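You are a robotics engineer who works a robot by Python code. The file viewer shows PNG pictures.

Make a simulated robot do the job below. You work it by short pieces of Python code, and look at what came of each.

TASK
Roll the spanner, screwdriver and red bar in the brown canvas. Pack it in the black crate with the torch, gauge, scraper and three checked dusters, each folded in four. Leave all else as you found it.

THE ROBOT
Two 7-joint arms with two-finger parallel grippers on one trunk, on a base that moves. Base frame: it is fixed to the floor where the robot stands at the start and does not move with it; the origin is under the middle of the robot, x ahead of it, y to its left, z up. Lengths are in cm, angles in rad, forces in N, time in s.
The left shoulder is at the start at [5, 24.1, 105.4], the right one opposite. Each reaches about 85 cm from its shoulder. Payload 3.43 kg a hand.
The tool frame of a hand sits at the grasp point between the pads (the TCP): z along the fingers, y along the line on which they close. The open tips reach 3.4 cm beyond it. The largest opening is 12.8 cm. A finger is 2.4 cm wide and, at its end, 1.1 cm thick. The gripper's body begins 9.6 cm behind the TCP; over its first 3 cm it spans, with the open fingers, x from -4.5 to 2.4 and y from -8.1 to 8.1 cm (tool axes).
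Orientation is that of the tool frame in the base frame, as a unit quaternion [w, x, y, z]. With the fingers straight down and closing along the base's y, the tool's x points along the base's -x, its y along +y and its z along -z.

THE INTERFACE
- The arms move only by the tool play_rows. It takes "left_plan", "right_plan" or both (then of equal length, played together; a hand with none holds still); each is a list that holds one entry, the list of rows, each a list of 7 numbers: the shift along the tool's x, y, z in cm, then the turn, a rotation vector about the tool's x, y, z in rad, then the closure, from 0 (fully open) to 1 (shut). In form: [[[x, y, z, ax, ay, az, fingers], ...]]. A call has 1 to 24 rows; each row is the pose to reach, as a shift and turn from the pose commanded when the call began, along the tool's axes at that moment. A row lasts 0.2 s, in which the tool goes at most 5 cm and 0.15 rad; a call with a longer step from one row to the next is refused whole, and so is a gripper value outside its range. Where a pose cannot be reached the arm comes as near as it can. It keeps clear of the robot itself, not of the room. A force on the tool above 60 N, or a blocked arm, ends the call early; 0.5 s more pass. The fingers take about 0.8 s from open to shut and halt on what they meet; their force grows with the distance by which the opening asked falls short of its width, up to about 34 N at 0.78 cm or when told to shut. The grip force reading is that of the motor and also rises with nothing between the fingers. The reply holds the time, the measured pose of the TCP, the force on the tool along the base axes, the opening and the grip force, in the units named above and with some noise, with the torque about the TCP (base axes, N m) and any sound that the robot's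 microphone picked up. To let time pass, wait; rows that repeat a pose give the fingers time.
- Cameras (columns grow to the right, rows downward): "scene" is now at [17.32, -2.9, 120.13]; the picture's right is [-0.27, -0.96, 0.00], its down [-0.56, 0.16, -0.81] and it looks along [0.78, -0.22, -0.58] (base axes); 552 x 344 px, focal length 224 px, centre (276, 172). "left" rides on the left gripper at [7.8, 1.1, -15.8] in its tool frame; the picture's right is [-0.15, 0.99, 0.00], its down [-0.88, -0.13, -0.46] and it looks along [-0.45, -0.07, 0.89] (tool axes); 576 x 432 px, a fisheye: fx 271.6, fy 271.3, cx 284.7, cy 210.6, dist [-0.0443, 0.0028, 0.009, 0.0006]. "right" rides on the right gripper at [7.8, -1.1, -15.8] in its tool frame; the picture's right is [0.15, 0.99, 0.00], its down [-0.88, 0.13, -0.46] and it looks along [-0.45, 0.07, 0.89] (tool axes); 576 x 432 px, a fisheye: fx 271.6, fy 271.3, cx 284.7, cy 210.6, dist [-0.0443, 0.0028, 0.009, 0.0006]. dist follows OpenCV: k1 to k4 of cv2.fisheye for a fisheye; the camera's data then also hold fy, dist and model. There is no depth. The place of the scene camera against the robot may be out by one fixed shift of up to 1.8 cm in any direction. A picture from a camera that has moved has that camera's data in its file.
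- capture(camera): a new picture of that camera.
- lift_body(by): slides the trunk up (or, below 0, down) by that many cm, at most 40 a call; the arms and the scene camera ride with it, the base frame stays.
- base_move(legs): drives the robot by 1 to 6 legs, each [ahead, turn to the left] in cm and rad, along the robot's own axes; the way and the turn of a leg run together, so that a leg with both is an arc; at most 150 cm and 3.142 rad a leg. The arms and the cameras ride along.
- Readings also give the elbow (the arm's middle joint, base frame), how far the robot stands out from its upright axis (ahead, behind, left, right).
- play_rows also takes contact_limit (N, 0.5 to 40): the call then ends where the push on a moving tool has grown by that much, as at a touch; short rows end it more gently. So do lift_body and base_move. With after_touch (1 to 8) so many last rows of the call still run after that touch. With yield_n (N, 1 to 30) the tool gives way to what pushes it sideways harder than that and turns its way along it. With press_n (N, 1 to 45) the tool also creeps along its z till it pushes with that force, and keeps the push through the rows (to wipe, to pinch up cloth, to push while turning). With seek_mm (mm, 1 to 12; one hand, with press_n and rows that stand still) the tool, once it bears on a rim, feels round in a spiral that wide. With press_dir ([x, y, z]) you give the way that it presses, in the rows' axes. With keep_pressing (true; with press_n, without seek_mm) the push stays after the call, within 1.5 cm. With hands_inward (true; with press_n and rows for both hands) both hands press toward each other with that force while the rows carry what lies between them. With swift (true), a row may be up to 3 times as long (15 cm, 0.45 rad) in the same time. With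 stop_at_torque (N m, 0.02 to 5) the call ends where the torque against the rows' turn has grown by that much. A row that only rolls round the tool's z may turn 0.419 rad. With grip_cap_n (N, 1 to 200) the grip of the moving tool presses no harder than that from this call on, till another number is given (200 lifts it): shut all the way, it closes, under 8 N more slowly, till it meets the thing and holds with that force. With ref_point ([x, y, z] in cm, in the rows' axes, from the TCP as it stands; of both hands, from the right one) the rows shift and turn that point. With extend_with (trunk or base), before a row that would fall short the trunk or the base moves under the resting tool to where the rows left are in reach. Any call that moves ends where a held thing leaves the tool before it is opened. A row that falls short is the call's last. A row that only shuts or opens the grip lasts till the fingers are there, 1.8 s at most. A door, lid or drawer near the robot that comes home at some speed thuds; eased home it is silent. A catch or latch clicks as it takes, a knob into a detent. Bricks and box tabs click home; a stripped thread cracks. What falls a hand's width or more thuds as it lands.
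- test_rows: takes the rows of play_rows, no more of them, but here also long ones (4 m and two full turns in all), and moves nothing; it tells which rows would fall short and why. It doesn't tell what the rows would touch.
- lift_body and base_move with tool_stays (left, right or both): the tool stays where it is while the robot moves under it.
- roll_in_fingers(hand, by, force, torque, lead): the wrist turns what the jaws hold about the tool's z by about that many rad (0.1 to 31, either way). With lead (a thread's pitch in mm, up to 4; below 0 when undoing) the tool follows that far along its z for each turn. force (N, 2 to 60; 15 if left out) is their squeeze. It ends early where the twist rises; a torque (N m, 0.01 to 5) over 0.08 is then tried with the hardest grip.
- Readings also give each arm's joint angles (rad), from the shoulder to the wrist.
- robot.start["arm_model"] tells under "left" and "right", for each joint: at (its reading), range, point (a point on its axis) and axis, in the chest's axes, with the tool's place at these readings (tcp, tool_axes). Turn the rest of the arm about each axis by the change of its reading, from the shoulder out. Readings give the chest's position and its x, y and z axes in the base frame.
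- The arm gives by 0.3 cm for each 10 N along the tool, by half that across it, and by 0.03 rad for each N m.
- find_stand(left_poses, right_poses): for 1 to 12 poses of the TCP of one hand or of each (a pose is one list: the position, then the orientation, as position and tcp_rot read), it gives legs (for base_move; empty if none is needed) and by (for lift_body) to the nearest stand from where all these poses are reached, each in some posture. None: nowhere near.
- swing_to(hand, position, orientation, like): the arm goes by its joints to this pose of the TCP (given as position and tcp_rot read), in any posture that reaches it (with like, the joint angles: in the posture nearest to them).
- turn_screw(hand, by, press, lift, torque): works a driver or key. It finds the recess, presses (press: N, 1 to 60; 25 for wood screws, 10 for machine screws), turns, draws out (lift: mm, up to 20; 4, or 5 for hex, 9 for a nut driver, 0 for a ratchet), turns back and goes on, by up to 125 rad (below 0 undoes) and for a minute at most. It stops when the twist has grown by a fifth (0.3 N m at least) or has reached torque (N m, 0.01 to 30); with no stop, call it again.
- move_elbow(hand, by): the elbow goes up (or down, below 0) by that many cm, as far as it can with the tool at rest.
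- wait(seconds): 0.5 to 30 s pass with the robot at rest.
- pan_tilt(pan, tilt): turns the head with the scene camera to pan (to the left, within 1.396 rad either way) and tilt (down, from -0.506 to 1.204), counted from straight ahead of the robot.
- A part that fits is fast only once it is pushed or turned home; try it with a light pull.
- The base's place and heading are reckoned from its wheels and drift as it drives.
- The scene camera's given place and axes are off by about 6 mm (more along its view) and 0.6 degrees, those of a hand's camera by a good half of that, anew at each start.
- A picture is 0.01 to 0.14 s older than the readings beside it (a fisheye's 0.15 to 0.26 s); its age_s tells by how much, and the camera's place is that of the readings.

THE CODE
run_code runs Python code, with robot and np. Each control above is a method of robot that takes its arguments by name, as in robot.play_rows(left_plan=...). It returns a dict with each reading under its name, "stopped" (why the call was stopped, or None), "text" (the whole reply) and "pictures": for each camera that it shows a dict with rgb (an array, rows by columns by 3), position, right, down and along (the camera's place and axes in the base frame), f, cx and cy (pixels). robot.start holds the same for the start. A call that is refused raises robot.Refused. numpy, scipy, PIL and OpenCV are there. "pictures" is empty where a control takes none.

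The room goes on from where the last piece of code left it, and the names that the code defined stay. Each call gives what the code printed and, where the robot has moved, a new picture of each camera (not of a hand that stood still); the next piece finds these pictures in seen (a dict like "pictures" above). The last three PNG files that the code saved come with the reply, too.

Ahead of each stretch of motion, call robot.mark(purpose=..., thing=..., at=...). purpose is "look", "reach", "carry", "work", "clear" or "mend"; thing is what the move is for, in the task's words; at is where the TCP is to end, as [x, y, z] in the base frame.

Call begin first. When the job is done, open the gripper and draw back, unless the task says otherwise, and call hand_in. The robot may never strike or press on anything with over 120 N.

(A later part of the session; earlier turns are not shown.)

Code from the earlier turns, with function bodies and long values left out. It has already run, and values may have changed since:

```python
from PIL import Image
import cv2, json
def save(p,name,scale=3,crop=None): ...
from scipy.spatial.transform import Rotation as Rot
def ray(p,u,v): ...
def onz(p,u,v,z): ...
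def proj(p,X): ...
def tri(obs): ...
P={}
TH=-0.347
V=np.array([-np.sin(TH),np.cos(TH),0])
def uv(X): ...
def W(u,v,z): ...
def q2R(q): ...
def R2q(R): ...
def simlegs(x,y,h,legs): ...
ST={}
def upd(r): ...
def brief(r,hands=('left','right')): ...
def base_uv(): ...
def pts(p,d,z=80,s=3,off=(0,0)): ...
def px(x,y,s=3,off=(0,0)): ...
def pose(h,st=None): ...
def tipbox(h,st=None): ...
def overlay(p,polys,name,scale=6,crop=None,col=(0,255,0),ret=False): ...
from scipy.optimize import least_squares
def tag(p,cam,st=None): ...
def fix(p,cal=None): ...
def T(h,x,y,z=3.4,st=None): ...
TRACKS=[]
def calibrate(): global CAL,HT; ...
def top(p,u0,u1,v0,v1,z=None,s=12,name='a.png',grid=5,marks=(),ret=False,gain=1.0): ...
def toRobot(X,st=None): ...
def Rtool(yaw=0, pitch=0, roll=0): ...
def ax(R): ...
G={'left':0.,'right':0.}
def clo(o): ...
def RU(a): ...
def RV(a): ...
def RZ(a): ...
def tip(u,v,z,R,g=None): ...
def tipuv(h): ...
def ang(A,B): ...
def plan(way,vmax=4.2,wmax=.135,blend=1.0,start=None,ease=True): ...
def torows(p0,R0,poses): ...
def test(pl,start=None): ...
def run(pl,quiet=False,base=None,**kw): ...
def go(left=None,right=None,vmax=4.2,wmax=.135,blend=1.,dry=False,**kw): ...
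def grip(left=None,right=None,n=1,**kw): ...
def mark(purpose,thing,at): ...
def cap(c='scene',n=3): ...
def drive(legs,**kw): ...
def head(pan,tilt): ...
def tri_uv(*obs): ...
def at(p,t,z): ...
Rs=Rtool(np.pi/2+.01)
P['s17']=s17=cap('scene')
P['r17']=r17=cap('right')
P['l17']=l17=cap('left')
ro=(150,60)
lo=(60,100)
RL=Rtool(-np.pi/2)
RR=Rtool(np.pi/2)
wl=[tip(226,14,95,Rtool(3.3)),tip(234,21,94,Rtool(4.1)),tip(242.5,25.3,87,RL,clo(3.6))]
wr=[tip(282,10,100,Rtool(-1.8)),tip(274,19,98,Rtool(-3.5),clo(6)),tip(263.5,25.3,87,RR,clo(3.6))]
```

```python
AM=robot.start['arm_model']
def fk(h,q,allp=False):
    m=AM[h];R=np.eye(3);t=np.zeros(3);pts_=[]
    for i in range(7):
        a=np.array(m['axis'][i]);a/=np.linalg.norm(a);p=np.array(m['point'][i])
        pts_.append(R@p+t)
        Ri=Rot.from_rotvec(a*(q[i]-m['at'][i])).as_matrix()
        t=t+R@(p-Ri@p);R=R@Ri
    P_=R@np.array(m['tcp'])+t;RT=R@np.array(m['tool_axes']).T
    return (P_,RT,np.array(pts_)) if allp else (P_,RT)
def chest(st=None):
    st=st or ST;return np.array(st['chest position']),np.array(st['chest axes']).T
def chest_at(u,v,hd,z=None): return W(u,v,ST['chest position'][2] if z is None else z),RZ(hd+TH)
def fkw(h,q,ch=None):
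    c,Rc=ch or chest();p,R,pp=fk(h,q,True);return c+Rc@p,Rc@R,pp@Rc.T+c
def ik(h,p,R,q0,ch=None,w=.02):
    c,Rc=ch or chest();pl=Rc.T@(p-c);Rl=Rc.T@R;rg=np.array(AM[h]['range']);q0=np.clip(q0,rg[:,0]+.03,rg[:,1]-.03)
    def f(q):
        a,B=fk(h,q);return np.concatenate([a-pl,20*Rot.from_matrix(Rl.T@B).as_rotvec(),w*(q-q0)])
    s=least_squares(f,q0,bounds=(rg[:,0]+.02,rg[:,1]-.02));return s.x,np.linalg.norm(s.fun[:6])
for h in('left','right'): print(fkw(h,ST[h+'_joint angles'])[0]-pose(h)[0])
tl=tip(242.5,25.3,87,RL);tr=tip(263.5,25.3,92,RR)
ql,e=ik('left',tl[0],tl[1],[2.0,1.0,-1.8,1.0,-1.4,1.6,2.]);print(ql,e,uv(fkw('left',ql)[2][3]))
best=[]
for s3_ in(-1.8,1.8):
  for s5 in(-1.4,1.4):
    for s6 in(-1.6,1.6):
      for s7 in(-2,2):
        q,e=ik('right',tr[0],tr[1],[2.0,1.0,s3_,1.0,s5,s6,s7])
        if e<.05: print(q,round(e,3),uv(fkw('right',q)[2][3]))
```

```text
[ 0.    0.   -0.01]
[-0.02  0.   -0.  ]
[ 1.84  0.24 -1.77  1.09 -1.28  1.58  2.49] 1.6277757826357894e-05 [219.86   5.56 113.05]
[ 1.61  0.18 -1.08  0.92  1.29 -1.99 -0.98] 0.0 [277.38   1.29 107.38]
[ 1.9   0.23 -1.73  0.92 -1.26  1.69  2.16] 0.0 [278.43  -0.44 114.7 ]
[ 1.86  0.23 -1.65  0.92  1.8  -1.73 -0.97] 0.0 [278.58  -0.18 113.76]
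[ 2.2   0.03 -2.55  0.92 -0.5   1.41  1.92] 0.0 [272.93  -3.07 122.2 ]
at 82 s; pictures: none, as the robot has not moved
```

```python
tr=tip(265,24,94,RR)
q1,e=ik('right',tr[0],tr[1],[1.9,0.3,-1.73,0.92,-1.26,1.69,2.16]);q0=np.array(ST['right_joint angles']);print(q1,e)
for s_ in np.linspace(0,1,11):
    p,R,pp=fkw('right',q0+(q1-q0)*s_);print(round(s_,1),'tip',uv(p+3.4*R[:,2]),'z',uv(R[:,2]),'elbow',uv(pp[3]),'wrist',uv(pp[5]))
```

```text
[ 1.94  0.29 -1.72  0.99 -1.25  1.73  2.18] 3.2389390057469543e-06
0.0 tip [284.53   1.56 101.13] z [ 0.  0. -1.] elbow [295.36 -26.12 123.66] wrist [284.49   1.55 128.13]
0.1 tip [290.12   1.19 100.51] z [-0.16  0.1  -0.98] elbow [298.36 -30.07 118.98] wrist [294.36  -1.39 127.05]
0.2 tip [293.34   1.32  97.71] z [-0.32  0.17 -0.93] elbow [300.43 -31.7  113.23] wrist [301.96  -3.27 122.88]
0.3 tip [293.64   2.86  93.76] z [-0.47  0.2  -0.86] elbow [301.49 -30.74 107.41] wrist [306.37  -2.65 116.93]
0.4 tip [291.05   5.87  89.98] z [-0.6   0.19 -0.78] elbow [301.47 -27.39 102.54] wrist [307.17   0.87 111.06]
0.5 tip [286.15   9.69  87.35] z [-0.68  0.12 -0.73] elbow [300.35 -22.25  99.48] wrist [304.44   6.58 106.97]
0.6 tip [279.96  13.43  86.22] z [-0.69  0.01 -0.72] elbow [298.15 -16.18  98.75] wrist [298.72  13.07 105.63]
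0.7 tip [273.76  16.52  86.37] z [-0.64 -0.09 -0.77] elbow [294.9  -10.23 100.46] wrist [290.91  18.82 107.1 ]
0.8 tip [268.77  19.01  87.52] z [-0.49 -0.14 -0.86] elbow [290.73  -5.33 104.33] wrist [282.07  22.74 110.71]
0.9 tip [265.79  21.38  89.8 ] z [-0.27 -0.11 -0.96] elbow [285.78  -2.24 109.71] wrist [273.2   24.42 115.59]
1.0 tip [265.  24.  94.] z [-0. -0. -1.] elbow [280.24  -1.38 115.75] wrist [265.01  24.   121.  ]
at 82 s; pictures: none, as the robot has not moved
```

```python
tr=tip(267,20,97,RR)
q1,e=ik('right',tr[0],tr[1],[1.95,0.5,-1.73,1.1,-1.26,1.69,2.16]);print(q1,e)
print('min tip z',min((lambda a:(a[0]+3.4*a[1][:,2])[2])(fkw('right',q0+(q1-q0)*s_)) for s_ in np.linspace(0,1,21)))
mark('reach','the brown canvas',tip(263.5,25.3,87,RR)[0])
r=robot.swing_to(hand='right',position=[float(x) for x in tr[0]],orientation=R2q(tr[1]),like=[float(x) for x in q1]);brief(r);print(ST['right_joint angles'],ST['chest position'])
wl=[tip(228,15,95,Rtool(3.5)),tip(237,22,92,Rtool(4.4)),tip(242.5,25.3,86,RL,clo(3.6))]
wr=[tip(266.5,21,95,RR,clo(9)),tip(265,24,91,RR,clo(5)),tip(263.5,25.3,86,RR,clo(3.6))]
r=go(left=wl,right=wr,dry=True)
```

```text
[ 2.02  0.43 -1.71  1.2  -1.21  1.77  2.26] 4.4030542761278765e-06
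min tip z 89.59326554244875
t=88.1 stop=None
 left uv=[218.56   7.3   97.39] F=[-0.21  0.88  0.2 ] open=4.16 grip=0.1
 right uv=[266.97  19.99 100.41] F=[-1.02  0.48 -0.7 ] open=12.80 grip=0.1
[2.002, 0.429, -1.676, 1.201, -1.232, 1.785, 2.264] [220.64, -113.42, 105.12]
18 rows; every row is in reach
at 88 s; pictures: scene, right
```

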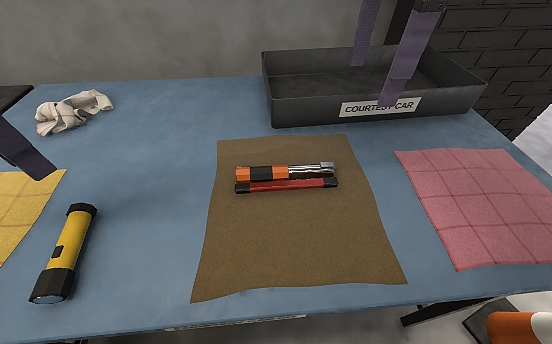

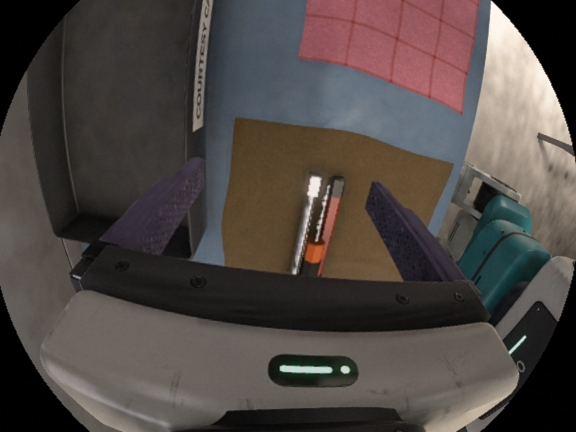

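```python
r=go(left=wl,right=wr)
P['l18']=l18=cap('left');P['r18']=r18=cap('right');P['s18']=s18=cap('scene')
a=top(l18,232,254,14,34,s=30,grid=2,ret=True);b=top(r18,252,274,14,34,s=30,grid=2,ret=True)
Image.fromarray(np.hstack([a,b])).save('a.png')
```

```text
t=92.9 stop=None
  left joints allow a turn about the tool's z of: [5.411, -0.524]
  right joints allow a turn about the tool's z of: [0.873, -5.236]
 left tip=[242.52  25.28  86.  ] err=[ 0.03 -0.02  0.  ]/0.004 F=[ 0.23 -0.34  0.8 ] open=3.68 grip=0.0 q=[ 1.87  0.23 -1.84  1.1  -1.22  1.53  2.48]
 right tip=[263.43  25.35  85.96] err=[-0.06  0.04 -0.04]/0.005 F=[-3.76 -0.19 -0.4 ] open=3.52 grip=0.0 q=[ 1.8   0.27 -1.73  1.02 -1.33  1.59  2.21]
at 93 s; pictures: scene, right, left, a.png
```

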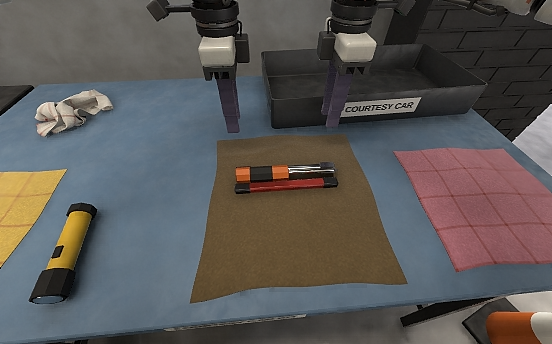

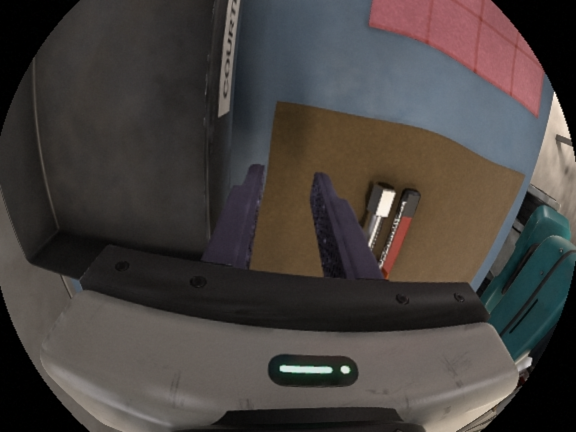

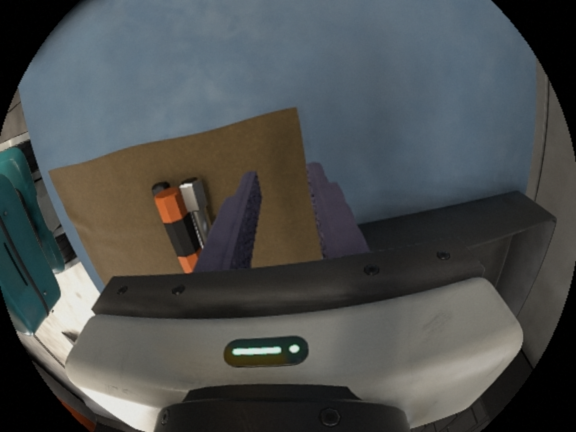

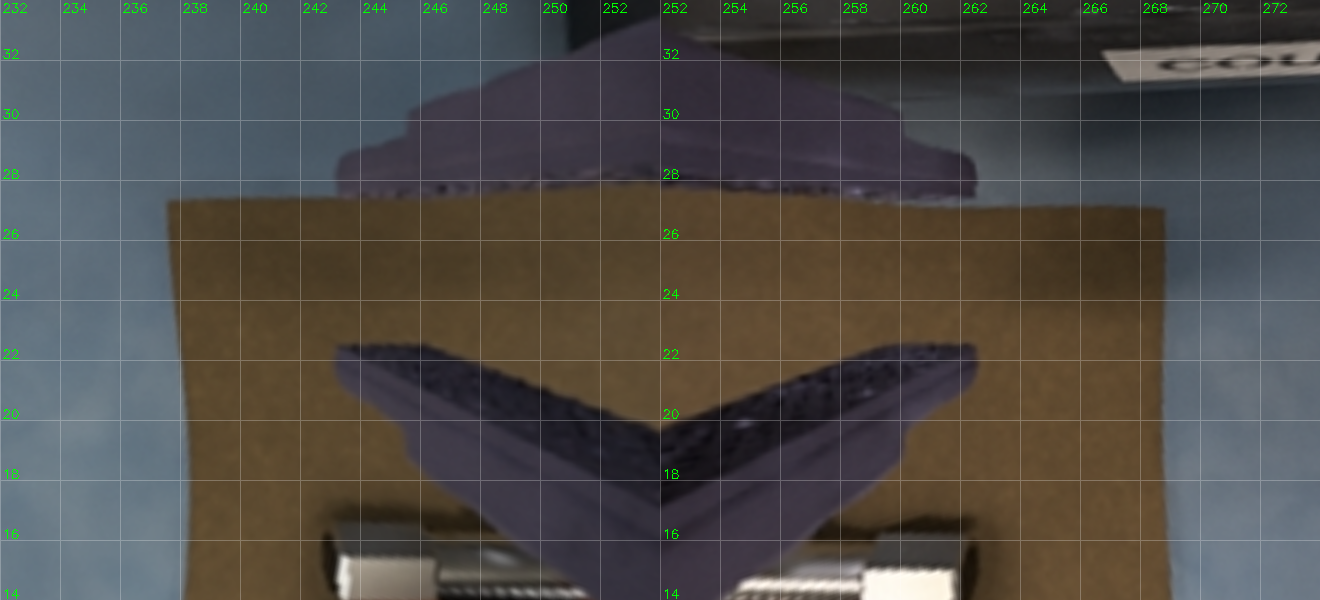

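```python
go(left=[tip(242.5,25.25,80.6,RL,clo(3.2))],right=[tip(263.5,24.95,80.6,RR,clo(3.2))],vmax=2.5)
mark('work','the brown canvas',W(253,23.5,83.4))
def press(hs,n=3,f=7,**kw):
    return run({h:[(*pose(h),G[h])]*n for h in hs},press_n=f,**kw)
press(('left','right'),5,7)
P['l19']=cap('left');P['r19']=cap('right')
def pair(l,r,name='a.png',crop=(200,90,370,260),s=5):
    ims=[cv2.resize(np.ascontiguousarray(p['rgb'][crop[1]:crop[3],crop[0]:crop[2]]),None,fx=s,fy=s,interpolation=cv2.INTER_CUBIC) for p in(l,r)]
    Image.fromarray(np.clip(255*(np.hstack(ims)/255.)**.75,0,255).astype(np.uint8)).save(name)
pair(P['l19'],P['r19'])
```

```text
t=94.1 stop=None
  left joints allow a turn about the tool's z of: [5.411, -0.524]
  right joints allow a turn about the tool's z of: [0.698, -5.236]
 left tip=[242.54  25.26  80.53] err=[ 0.04  0.02 -0.07]/0.003 F=[0.68 1.95 1.9 ] open=3.36 grip=0.1 q=[ 1.78  0.24 -1.88  1.13 -1.27  1.44  2.5 ]
 right tip=[263.52  24.94  80.58] err=[ 0.04 -0.01 -0.02]/0.005 F=[-3.59 -0.66  1.7 ] open=3.20 grip=0.0 q=[ 1.72  0.3  -1.76  1.08 -1.38  1.5   2.24]
t=95.8 stop=None
  left_mean force: [0.54, 1.11, 3.39]
  right_mean force: [-3.28, 0.82, 3.38]
  left joints allow a turn about the tool's z of: [5.411, -0.524]
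  right joints allow a turn about the tool's z of: [0.698, -5.236]
 left tip=[242.55  25.25  80.17] err=[ 0.01 -0.03 -0.36]/0.007 F=[0.2  0.92 5.3 ] open=3.16 grip=0.1 q=[ 1.78  0.24 -1.88  1.14 -1.28  1.43  2.51]
 right tip=[263.51  24.94  80.16] err=[-0.01 -0.01 -0.42]/0.002 F=[-3.16 -0.08  5.4 ] open=3.20 grip=0.0 q=[ 1.71  0.3  -1.77  1.09 -1.38  1.49  2.24]
at 96 s; pictures: scene, right, left, a.png
```

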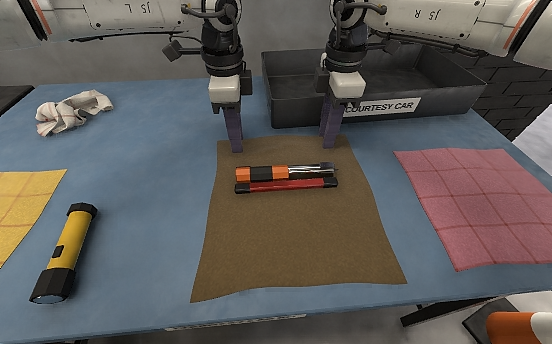

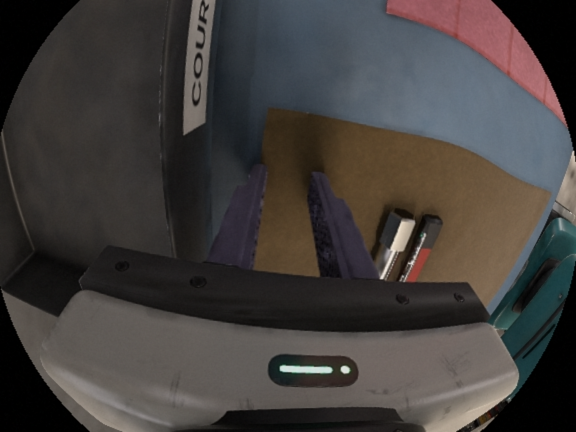

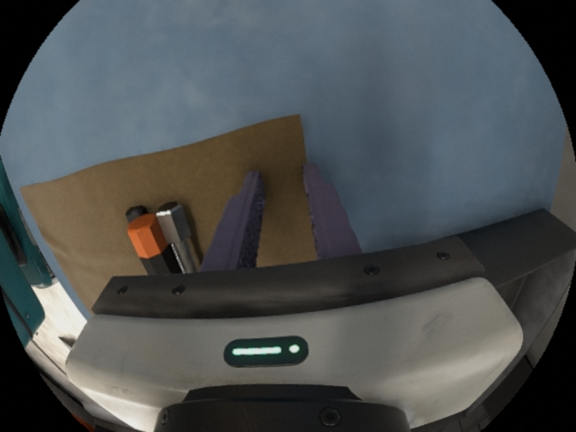

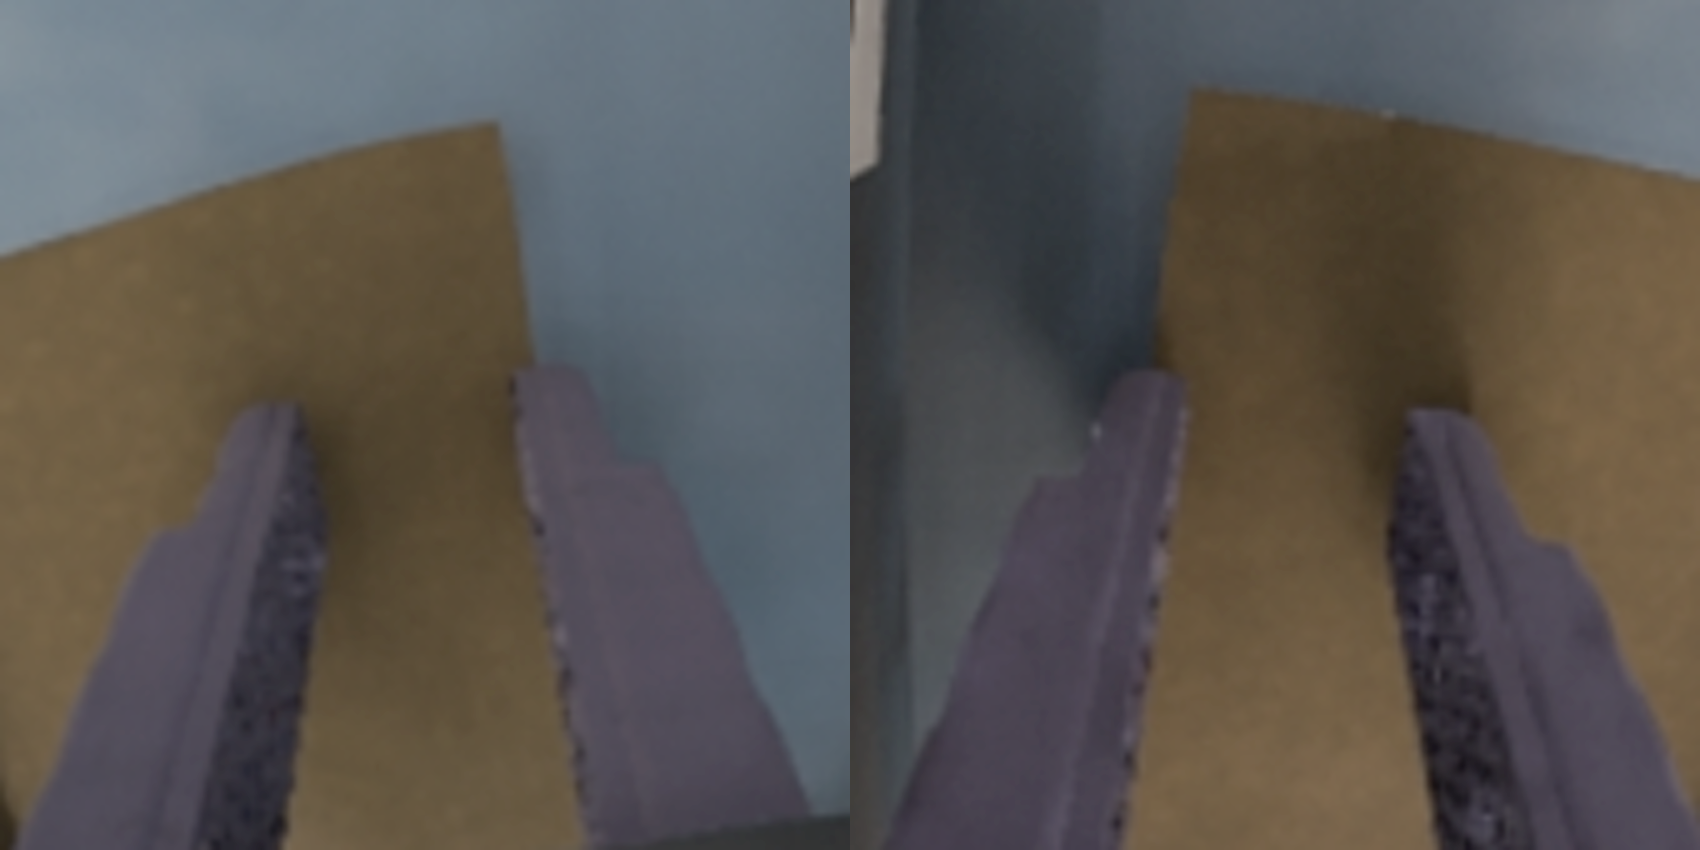

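```python
def pinch(d,n=5,f=7,**kw):
    "d: hand -> world shift while the fingers shut"
    pl={}
    for h,s in d.items():
        p,R=pose(h);g0=G[h]
        pl[h]=[(p+np.asarray(s)*min(1,i/n),R,g0+(1-g0)*min(1,(i+1)/n)) for i in range(n+3)]
    return run(pl,press_n=f,**kw)
pinch({'left':-1.45*V,'right':-1.45*V},grip_cap_n=30)
P['l20']=cap('left');P['r20']=cap('right');pair(P['l20'],P['r20']);save(cap('scene'),'b.png',8,(200,120,380,210))
```

```text
t=98.1 stop=None
  left_mean force: [2.41, 1.58, 6.92]
  right_mean force: [-2.34, 3.14, 7.15]
  left joints allow a turn about the tool's z of: [5.585, -0.698]
  right joints allow a turn about the tool's z of: [0.698, -5.236]
 left tip=[242.57  23.98  80.17] err=[-0.01  0.15  0.  ]/0.013 F=[1.65 2.19 6.9 ] open=0.20 grip=33.7 q=[ 1.79  0.28 -1.88  1.23 -1.29  1.4   2.57]
 right tip=[263.48  23.59  80.16] err=[-0.03  0.08  0.  ]/0.006 F=[-2.67  1.8   6.1 ] open=0.20 grip=33.6 q=[ 1.72  0.34 -1.77  1.19 -1.39  1.48  2.29]
at 98 s; pictures: scene, right, left, a.png, b.png
```

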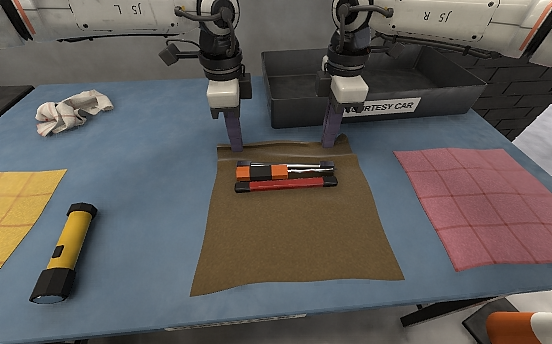

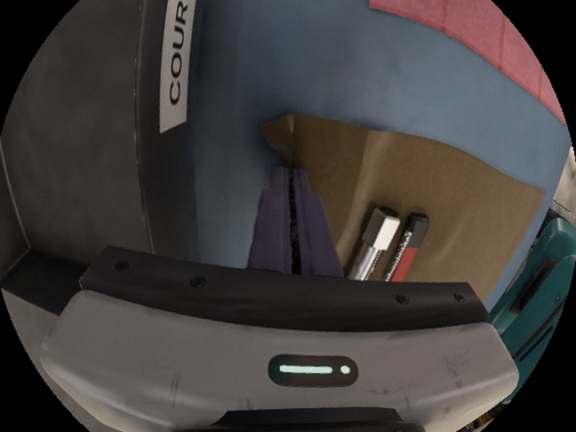

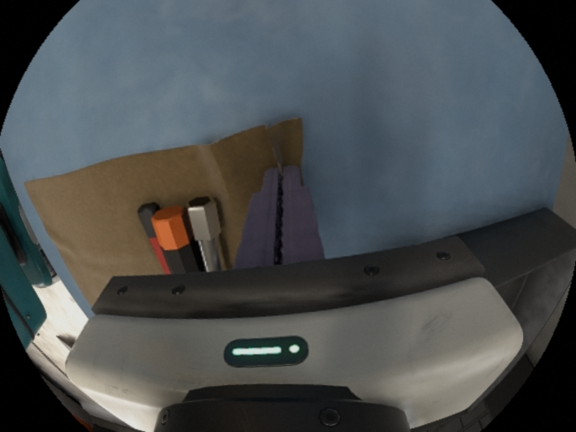

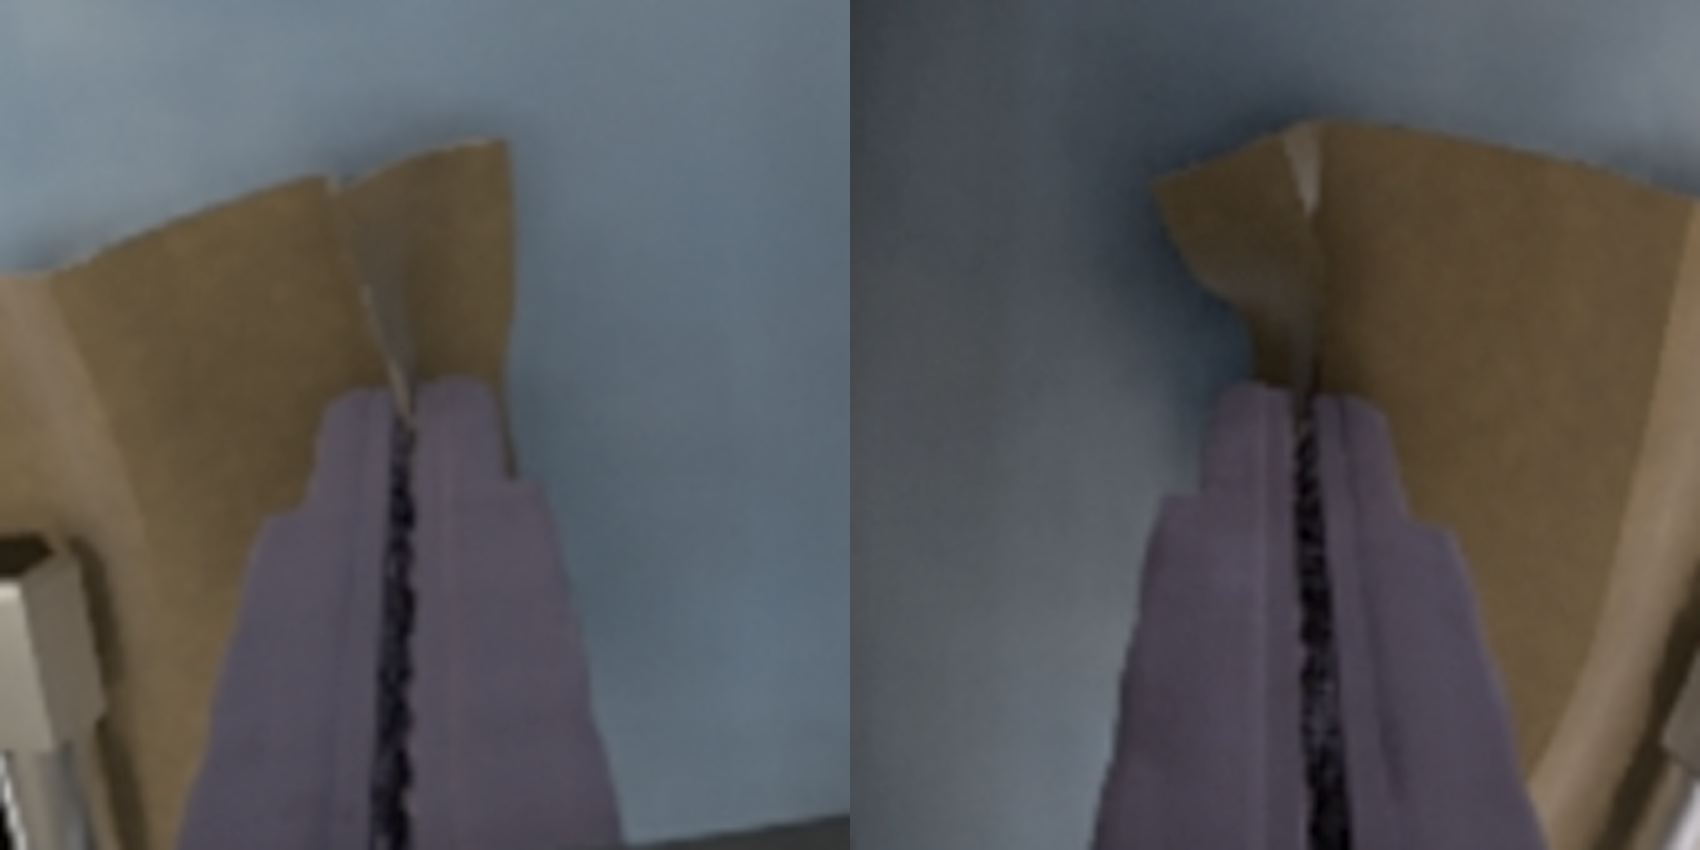

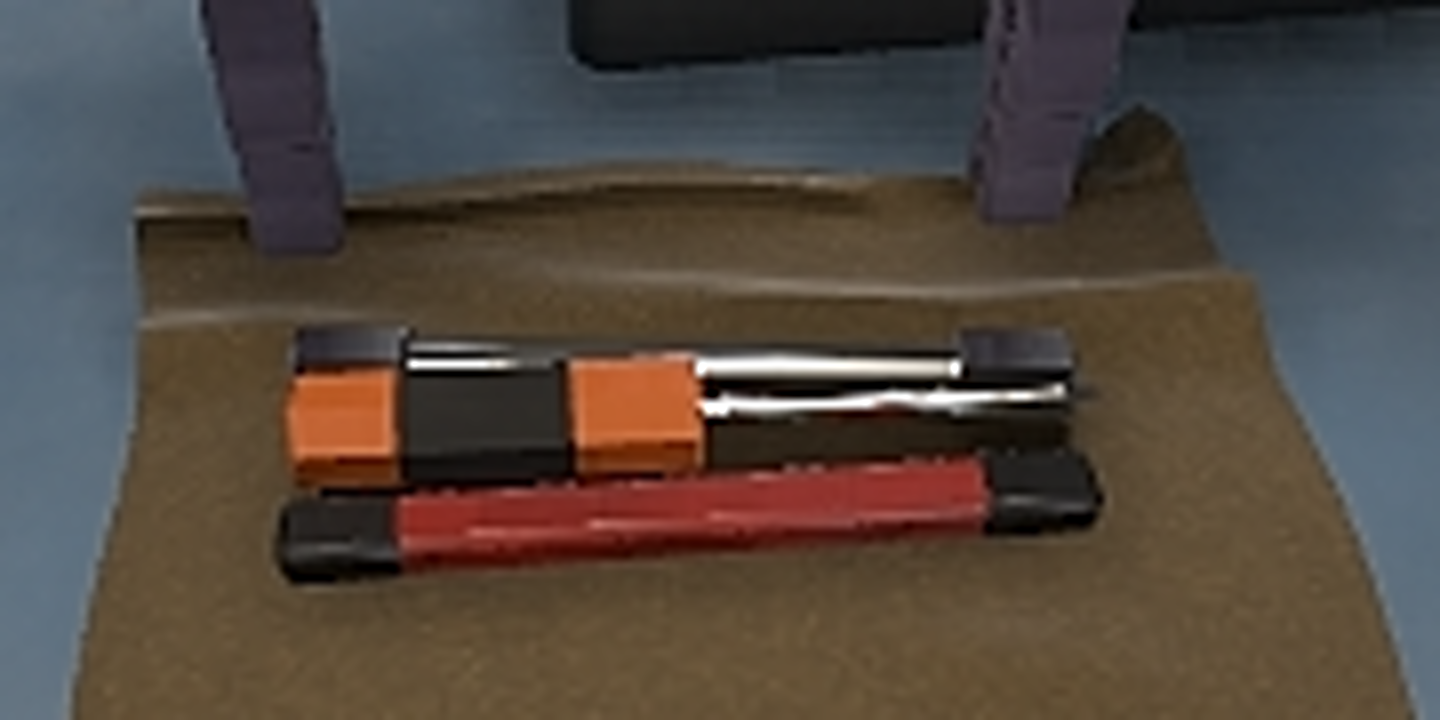

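```python
P['s20']=cap('scene')
a=top(P['l20'],232,254,-10,30,s=22,grid=2,ret=True,gain=1.3);b=top(P['r20'],252,274,-10,30,s=22,grid=2,ret=True,gain=1.3)
Image.fromarray(np.hstack([a,b])).save('a.png')
a=top(P['l20'],236,254,8,22,s=44,z=81.2,grid=1,ret=True,gain=1.3);b=top(P['r20'],252,270,8,22,s=44,z=81.2,grid=1,ret=True,gain=1.3)
Image.fromarray(np.hstack([a,b])).save('b.png')
```

```text
at 98 s; pictures: a.png, b.png
```

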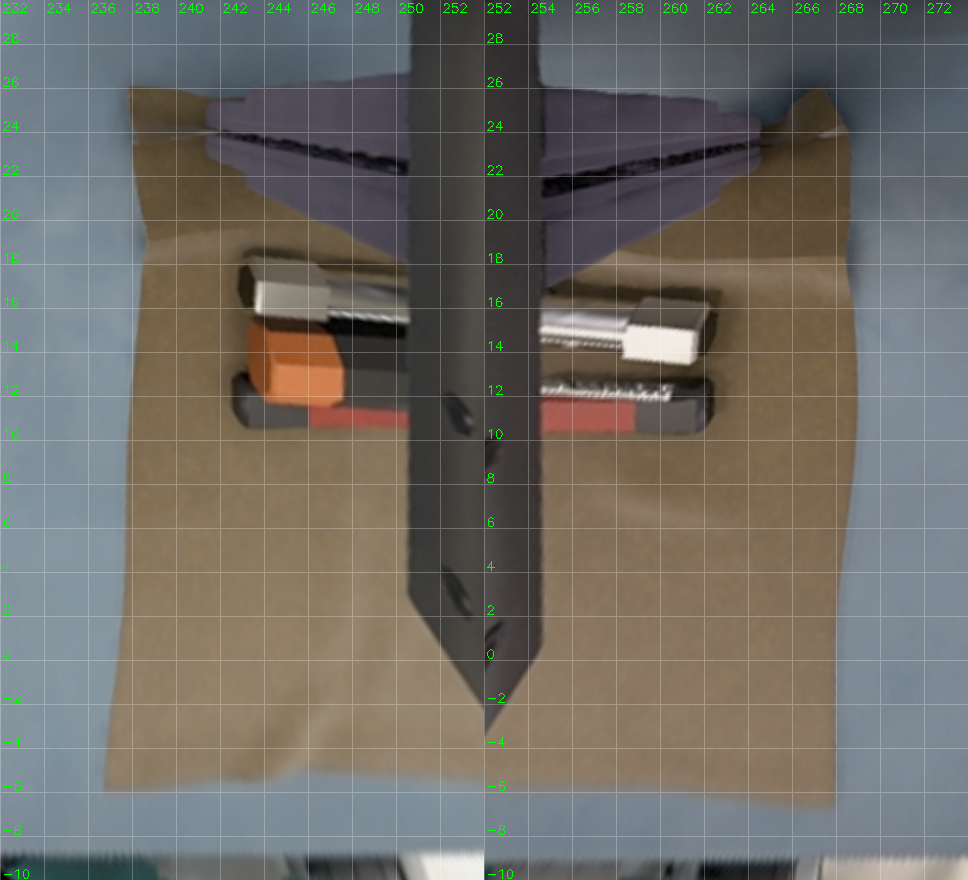

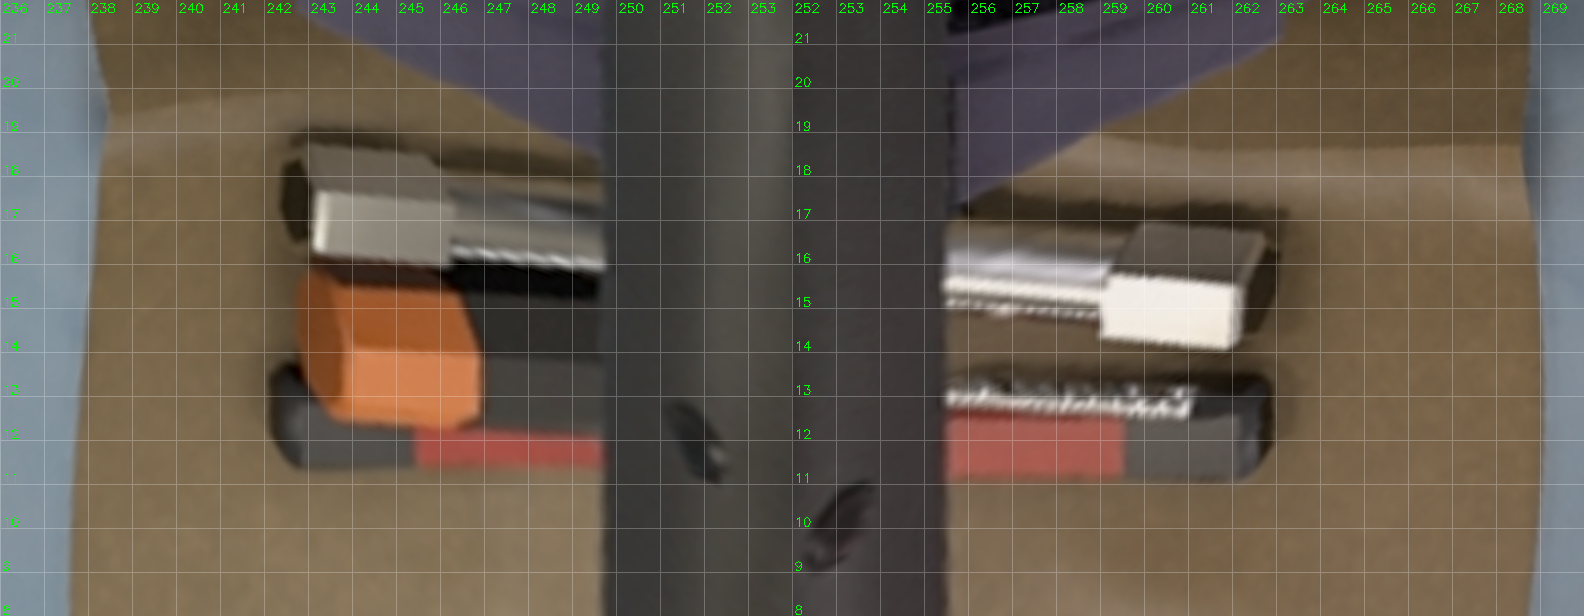

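```python
def both(path,ul=242.5,ur=263.5,dv=(0,0),g=None):
    return dict(left=[tip(ul,v+dv[0],z,RU(a)@RL,g) for v,z,a in path],right=[tip(ur,v+dv[1],z,RU(a)@RR,g) for v,z,a in path])
path=[(23,83.3,.05),(19,86.2,.2),(15,86.3,.35),(12,84.8,.5)]
r=go(**both(path+[(10.3,82,.6)]),dry=True)
if 'every row' in r['text']:
    go(**both(path,dv=(.2,0)),vmax=1.5,wmax=.08)
    P['l21']=cap('left');P['r21']=cap('right');pair(P['l21'],P['r21'],crop=(170,90,400,280),s=4);save(cap('scene'),'b.png',8,(190,130,390,230))
```

```text
7 rows; left hand would fall short: row 5, 6, 7 (row 5: joint 3, 7 at its end (1 is at the shoulder); short by 1.9 cm and 0.07 rad; another posture of the arm reaches the last pose; with extend_with the robot looks for a place from which the rows are in reach)
at 98 s; pictures: scene
```

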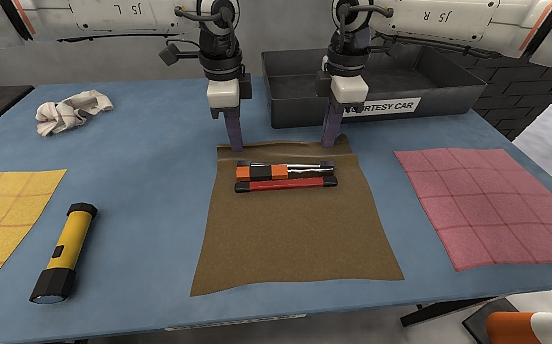

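```python
b=base_uv()
def margin(h,q):
    rg=np.array(AM[h]['range']);return np.minimum(q-rg[:,0],rg[:,1]-q)
def ikbest(h,w,ch,q0=None):
    q0=np.array(ST[h+'_joint angles']) if q0 is None else q0
    q,e=ik(h,w[0],w[1],q0,ch);return q,e
for back,dh in((0,0),(8,0),(10,0),(10,-.15),(13,-.1)):
    ch=chest_at(b[0]-back*np.cos(b[2]),b[1]-back*np.sin(b[2]),b[2]+dh);print('back',back,dh)
    for v,z,a in((19,86,.2),(10.3,82,.6),(10.3,82,.9),(-4,80.2,0),(19,83,0),(19,83,-.2)):
        o=[]
        for h,u,R in(('left',242.5,RL),('right',263.5,RR)):
            q,e=ikbest(h,tip(u,v,z,RU(a)@R),ch);o.append('%s e=%.1f'%(q,e))
        print('  ',(v,z,a),*o)
```

```text
back 0 0
   (19, 86, 0.2) [ 1.98  0.42 -1.86  1.7  -1.41  1.37  2.9 ] e=0.0 [ 1.86  0.56 -1.73  1.68 -1.49  1.44  2.59] e=0.0
   (10.3, 82, 0.6) [ 2.95 -0.38 -2.55  2.25 -0.67  0.24  2.98] e=3.6 [ 1.24  0.76 -1.28  2.43 -2.29  1.73  2.98] e=0.0
   (10.3, 82, 0.9) [ 0.93  0.48 -1.24  2.48 -2.84  1.99  2.98] e=3.8 [ 1.02  0.69 -1.34  2.49 -2.82  1.82  2.98] e=2.5
   (-4, 80.2, 0) [ 2.63  0.01 -2.36  2.31 -0.69  0.57  2.98] e=0.0 [ 2.29  0.62 -2.21  2.4  -1.27  1.06  2.98] e=0.0
   (19, 83, 0) [ 1.88  0.36 -1.86  1.48 -1.26  1.43  2.72] e=0.0 [ 1.79  0.45 -1.75  1.43 -1.36  1.52  2.43] e=0.0
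   (19, 83, -0.2) [ 1.8   0.28 -1.83  1.2  -1.13  1.59  2.54] e=0.0 [ 1.74  0.31 -1.74  1.12 -1.24  1.69  2.27] e=0.0
back 8 0
   (19, 86, 0.2) [ 1.91  0.29 -1.87  1.31 -1.38  1.37  2.65] e=0.0 [ 1.82  0.4  -1.74  1.28 -1.47  1.42  2.34] e=0.0
   (10.3, 82, 0.6) [ 1.13  0.38 -1.16  2.09 -2.48  1.94  2.98] e=0.0 [ 1.67  0.75 -1.71  2.15 -2.14  1.34  2.97] e=0.0
   (10.3, 82, 0.9) [ 1.03  0.41 -1.27  2.23 -2.84  1.93  2.98] e=1.3 [ 1.2   0.8  -1.44  2.34 -2.74  1.5   2.98] e=0.0
   (-4, 80.2, 0) [ 2.36  0.19 -2.31  2.05 -0.94  0.85  2.98] e=0.0 [ 1.82  0.73 -1.78  2.11 -1.43  1.44  2.83] e=0.0
   (19, 83, 0) [ 1.8   0.19 -1.85  1.01 -1.25  1.5   2.44] e=0.0 [ 1.74  0.24 -1.75  0.93 -1.36  1.56  2.14] e=0.0
   (19, 83, -0.2) [ 1.7  -0.04 -1.81  0.46 -1.18  1.75  2.15] e=0.0 [ 1.65 -0.14 -1.67  0.13 -1.41  1.82  1.75] e=0.3
back 10 0
   (19, 86, 0.2) [ 1.89  0.25 -1.87  1.2  -1.37  1.38  2.57] e=0.0 [ 1.81  0.35 -1.75  1.16 -1.46  1.42  2.27] e=0.0
   (10.3, 82, 0.6) [ 1.19  0.4  -1.21  2.02 -2.44  1.86  2.98] e=0.0 [ 1.67  0.73 -1.71  2.08 -2.13  1.3   2.93] e=0.0
   (10.3, 82, 0.9) [ 1.06  0.41 -1.28  2.17 -2.84  1.88  2.98] e=0.9 [ 1.25  0.8  -1.48  2.27 -2.71  1.43  2.98] e=0.0
   (-4, 80.2, 0) [ 2.28  0.24 -2.26  1.98 -1.01  0.94  2.98] e=0.0 [ 1.81  0.71 -1.78  2.04 -1.43  1.45  2.77] e=0.0
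   (19, 83, 0) [ 1.78  0.12 -1.85  0.84 -1.25  1.52  2.35] e=0.0 [ 1.72  0.16 -1.75  0.74 -1.36  1.58  2.05] e=0.0
   (19, 83, -0.2) [ 1.66 -0.18 -1.86  0.13 -1.18  1.78  1.99] e=0.7 [ 1.65 -0.13 -1.58  0.13 -1.51  1.78  1.74] e=1.6
back 10 -0.15
   (19, 86, 0.2) [ 1.94  0.49 -1.91  1.41 -1.4   1.38  2.69] e=0.0 [ 1.78  0.07 -1.73  0.88 -1.43  1.43  2.12] e=0.0
   (10.3, 82, 0.6) [ 1.05  0.54 -1.04  2.16 -2.5   1.99  2.98] e=0.0 [ 1.67  0.52 -1.71  1.93 -2.1   1.24  2.85] e=0.0
   (10.3, 82, 0.9) [ 0.96  0.56 -1.16  2.29 -2.84  1.97  2.98] e=1.4 [ 1.38  0.61 -1.59  2.14 -2.66  1.33  2.98] e=0.0
   (-4, 80.2, 0) [ 2.45  0.28 -2.47  2.13 -0.91  0.79  2.98] e=0.0 [ 1.79  0.5  -1.76  1.89 -1.41  1.44  2.68] e=0.0
   (19, 83, 0) [ 1.83  0.41 -1.89  1.13 -1.26  1.48  2.49] e=0.0 [ 1.66 -0.28 -1.62  0.13 -1.49  1.62  1.74] e=0.6
   (19, 83, -0.2) [ 1.74  0.24 -1.84  0.71 -1.17  1.7   2.27] e=0.0 [ 1.66 -0.27 -1.66  0.13 -1.42  1.68  1.73] e=4.0
back 13 -0.1
   (19, 86, 0.2) [ 1.89  0.35 -1.9   1.17 -1.38  1.38  2.55] e=0.0 [ 1.76  0.04 -1.74  0.7  -1.42  1.44  2.03] e=0.0
   (10.3, 82, 0.6) [ 1.2   0.52 -1.19  2.01 -2.41  1.83  2.98] e=0.0 [ 1.68  0.55 -1.73  1.86 -2.08  1.21  2.81] e=0.0
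   (10.3, 82, 0.9) [ 1.04  0.52 -1.23  2.16 -2.84  1.85  2.98] e=0.7 [ 1.41  0.64 -1.62  2.07 -2.64  1.28  2.98] e=0.0
   (-4, 80.2, 0) [ 2.26  0.36 -2.3   1.97 -1.05  0.99  2.98] e=0.0 [ 1.79  0.53 -1.77  1.81 -1.41  1.44  2.63] e=0.0
   (19, 83, 0) [ 1.77  0.21 -1.87  0.8  -1.26  1.53  2.32] e=0.0 [ 1.64 -0.23 -1.47  0.13 -1.65  1.59  1.73] e=1.7
   (19, 83, -0.2) [ 1.66 -0.07 -1.86  0.13 -1.19  1.77  1.98] e=1.0 [ 1.66 -0.22 -1.7   0.13 -1.39  1.64  1.73] e=5.1
at 98 s; pictures: none, as the robot has not moved
```

```python
go(**both([(23,83.3,.05),(19,86.0,.15)],dv=(.2,0)),vmax=1.5,wmax=.08)
drive([[-8,0]],tool_stays='both')
print(tipuv('left'),tipuv('right'),ST['left_joint angles'],ST['right_joint angles'])
P['l21']=cap('left');P['r21']=cap('right');pair(P['l21'],P['r21'],crop=(170,90,400,280),s=4);save(cap('scene'),'b.png',8,(190,100,390,200))
path=[(15,86.2,.3),(12,84.8,.42),(10.3,82,.5)]
r=go(**both(path),dry=True)
```

```text
t=100.1 stop=None
  left joints allow a turn about the tool's z of: [5.76, -0.175]
  right joints allow a turn about the tool's z of: [0.524, -5.411]
 left tip=[242.52  19.11  85.67] err=[ 0.03 -0.04 -0.32]/0.018 F=[ 0.98 -0.07 -0.5 ] open=0.20 grip=34.5 q=[ 1.96  0.39 -1.86  1.61 -1.34  1.39  2.82]
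 right tip=[263.53  18.98  85.7 ] err=[ 0.02  0.02 -0.29]/0.012 F=[-4.39 -0.21  1.  ] open=0.20 grip=34.3 q=[ 1.86  0.53 -1.74  1.6  -1.44  1.47  2.54]
t=102.4 stop=None
base [245.3  -39.66   1.47] [65.0, 28.0, 37.0, 40.0]
[242.52  19.09  85.65] [263.53  18.96  85.66] [1.881, 0.258, -1.852, 1.213, -1.342, 1.422, 2.571] [1.801, 0.358, -1.73, 1.182, -1.44, 1.477, 2.286]
5 rows; every row is in reach
at 102 s; pictures: scene, right, left, a.png, b.png
```

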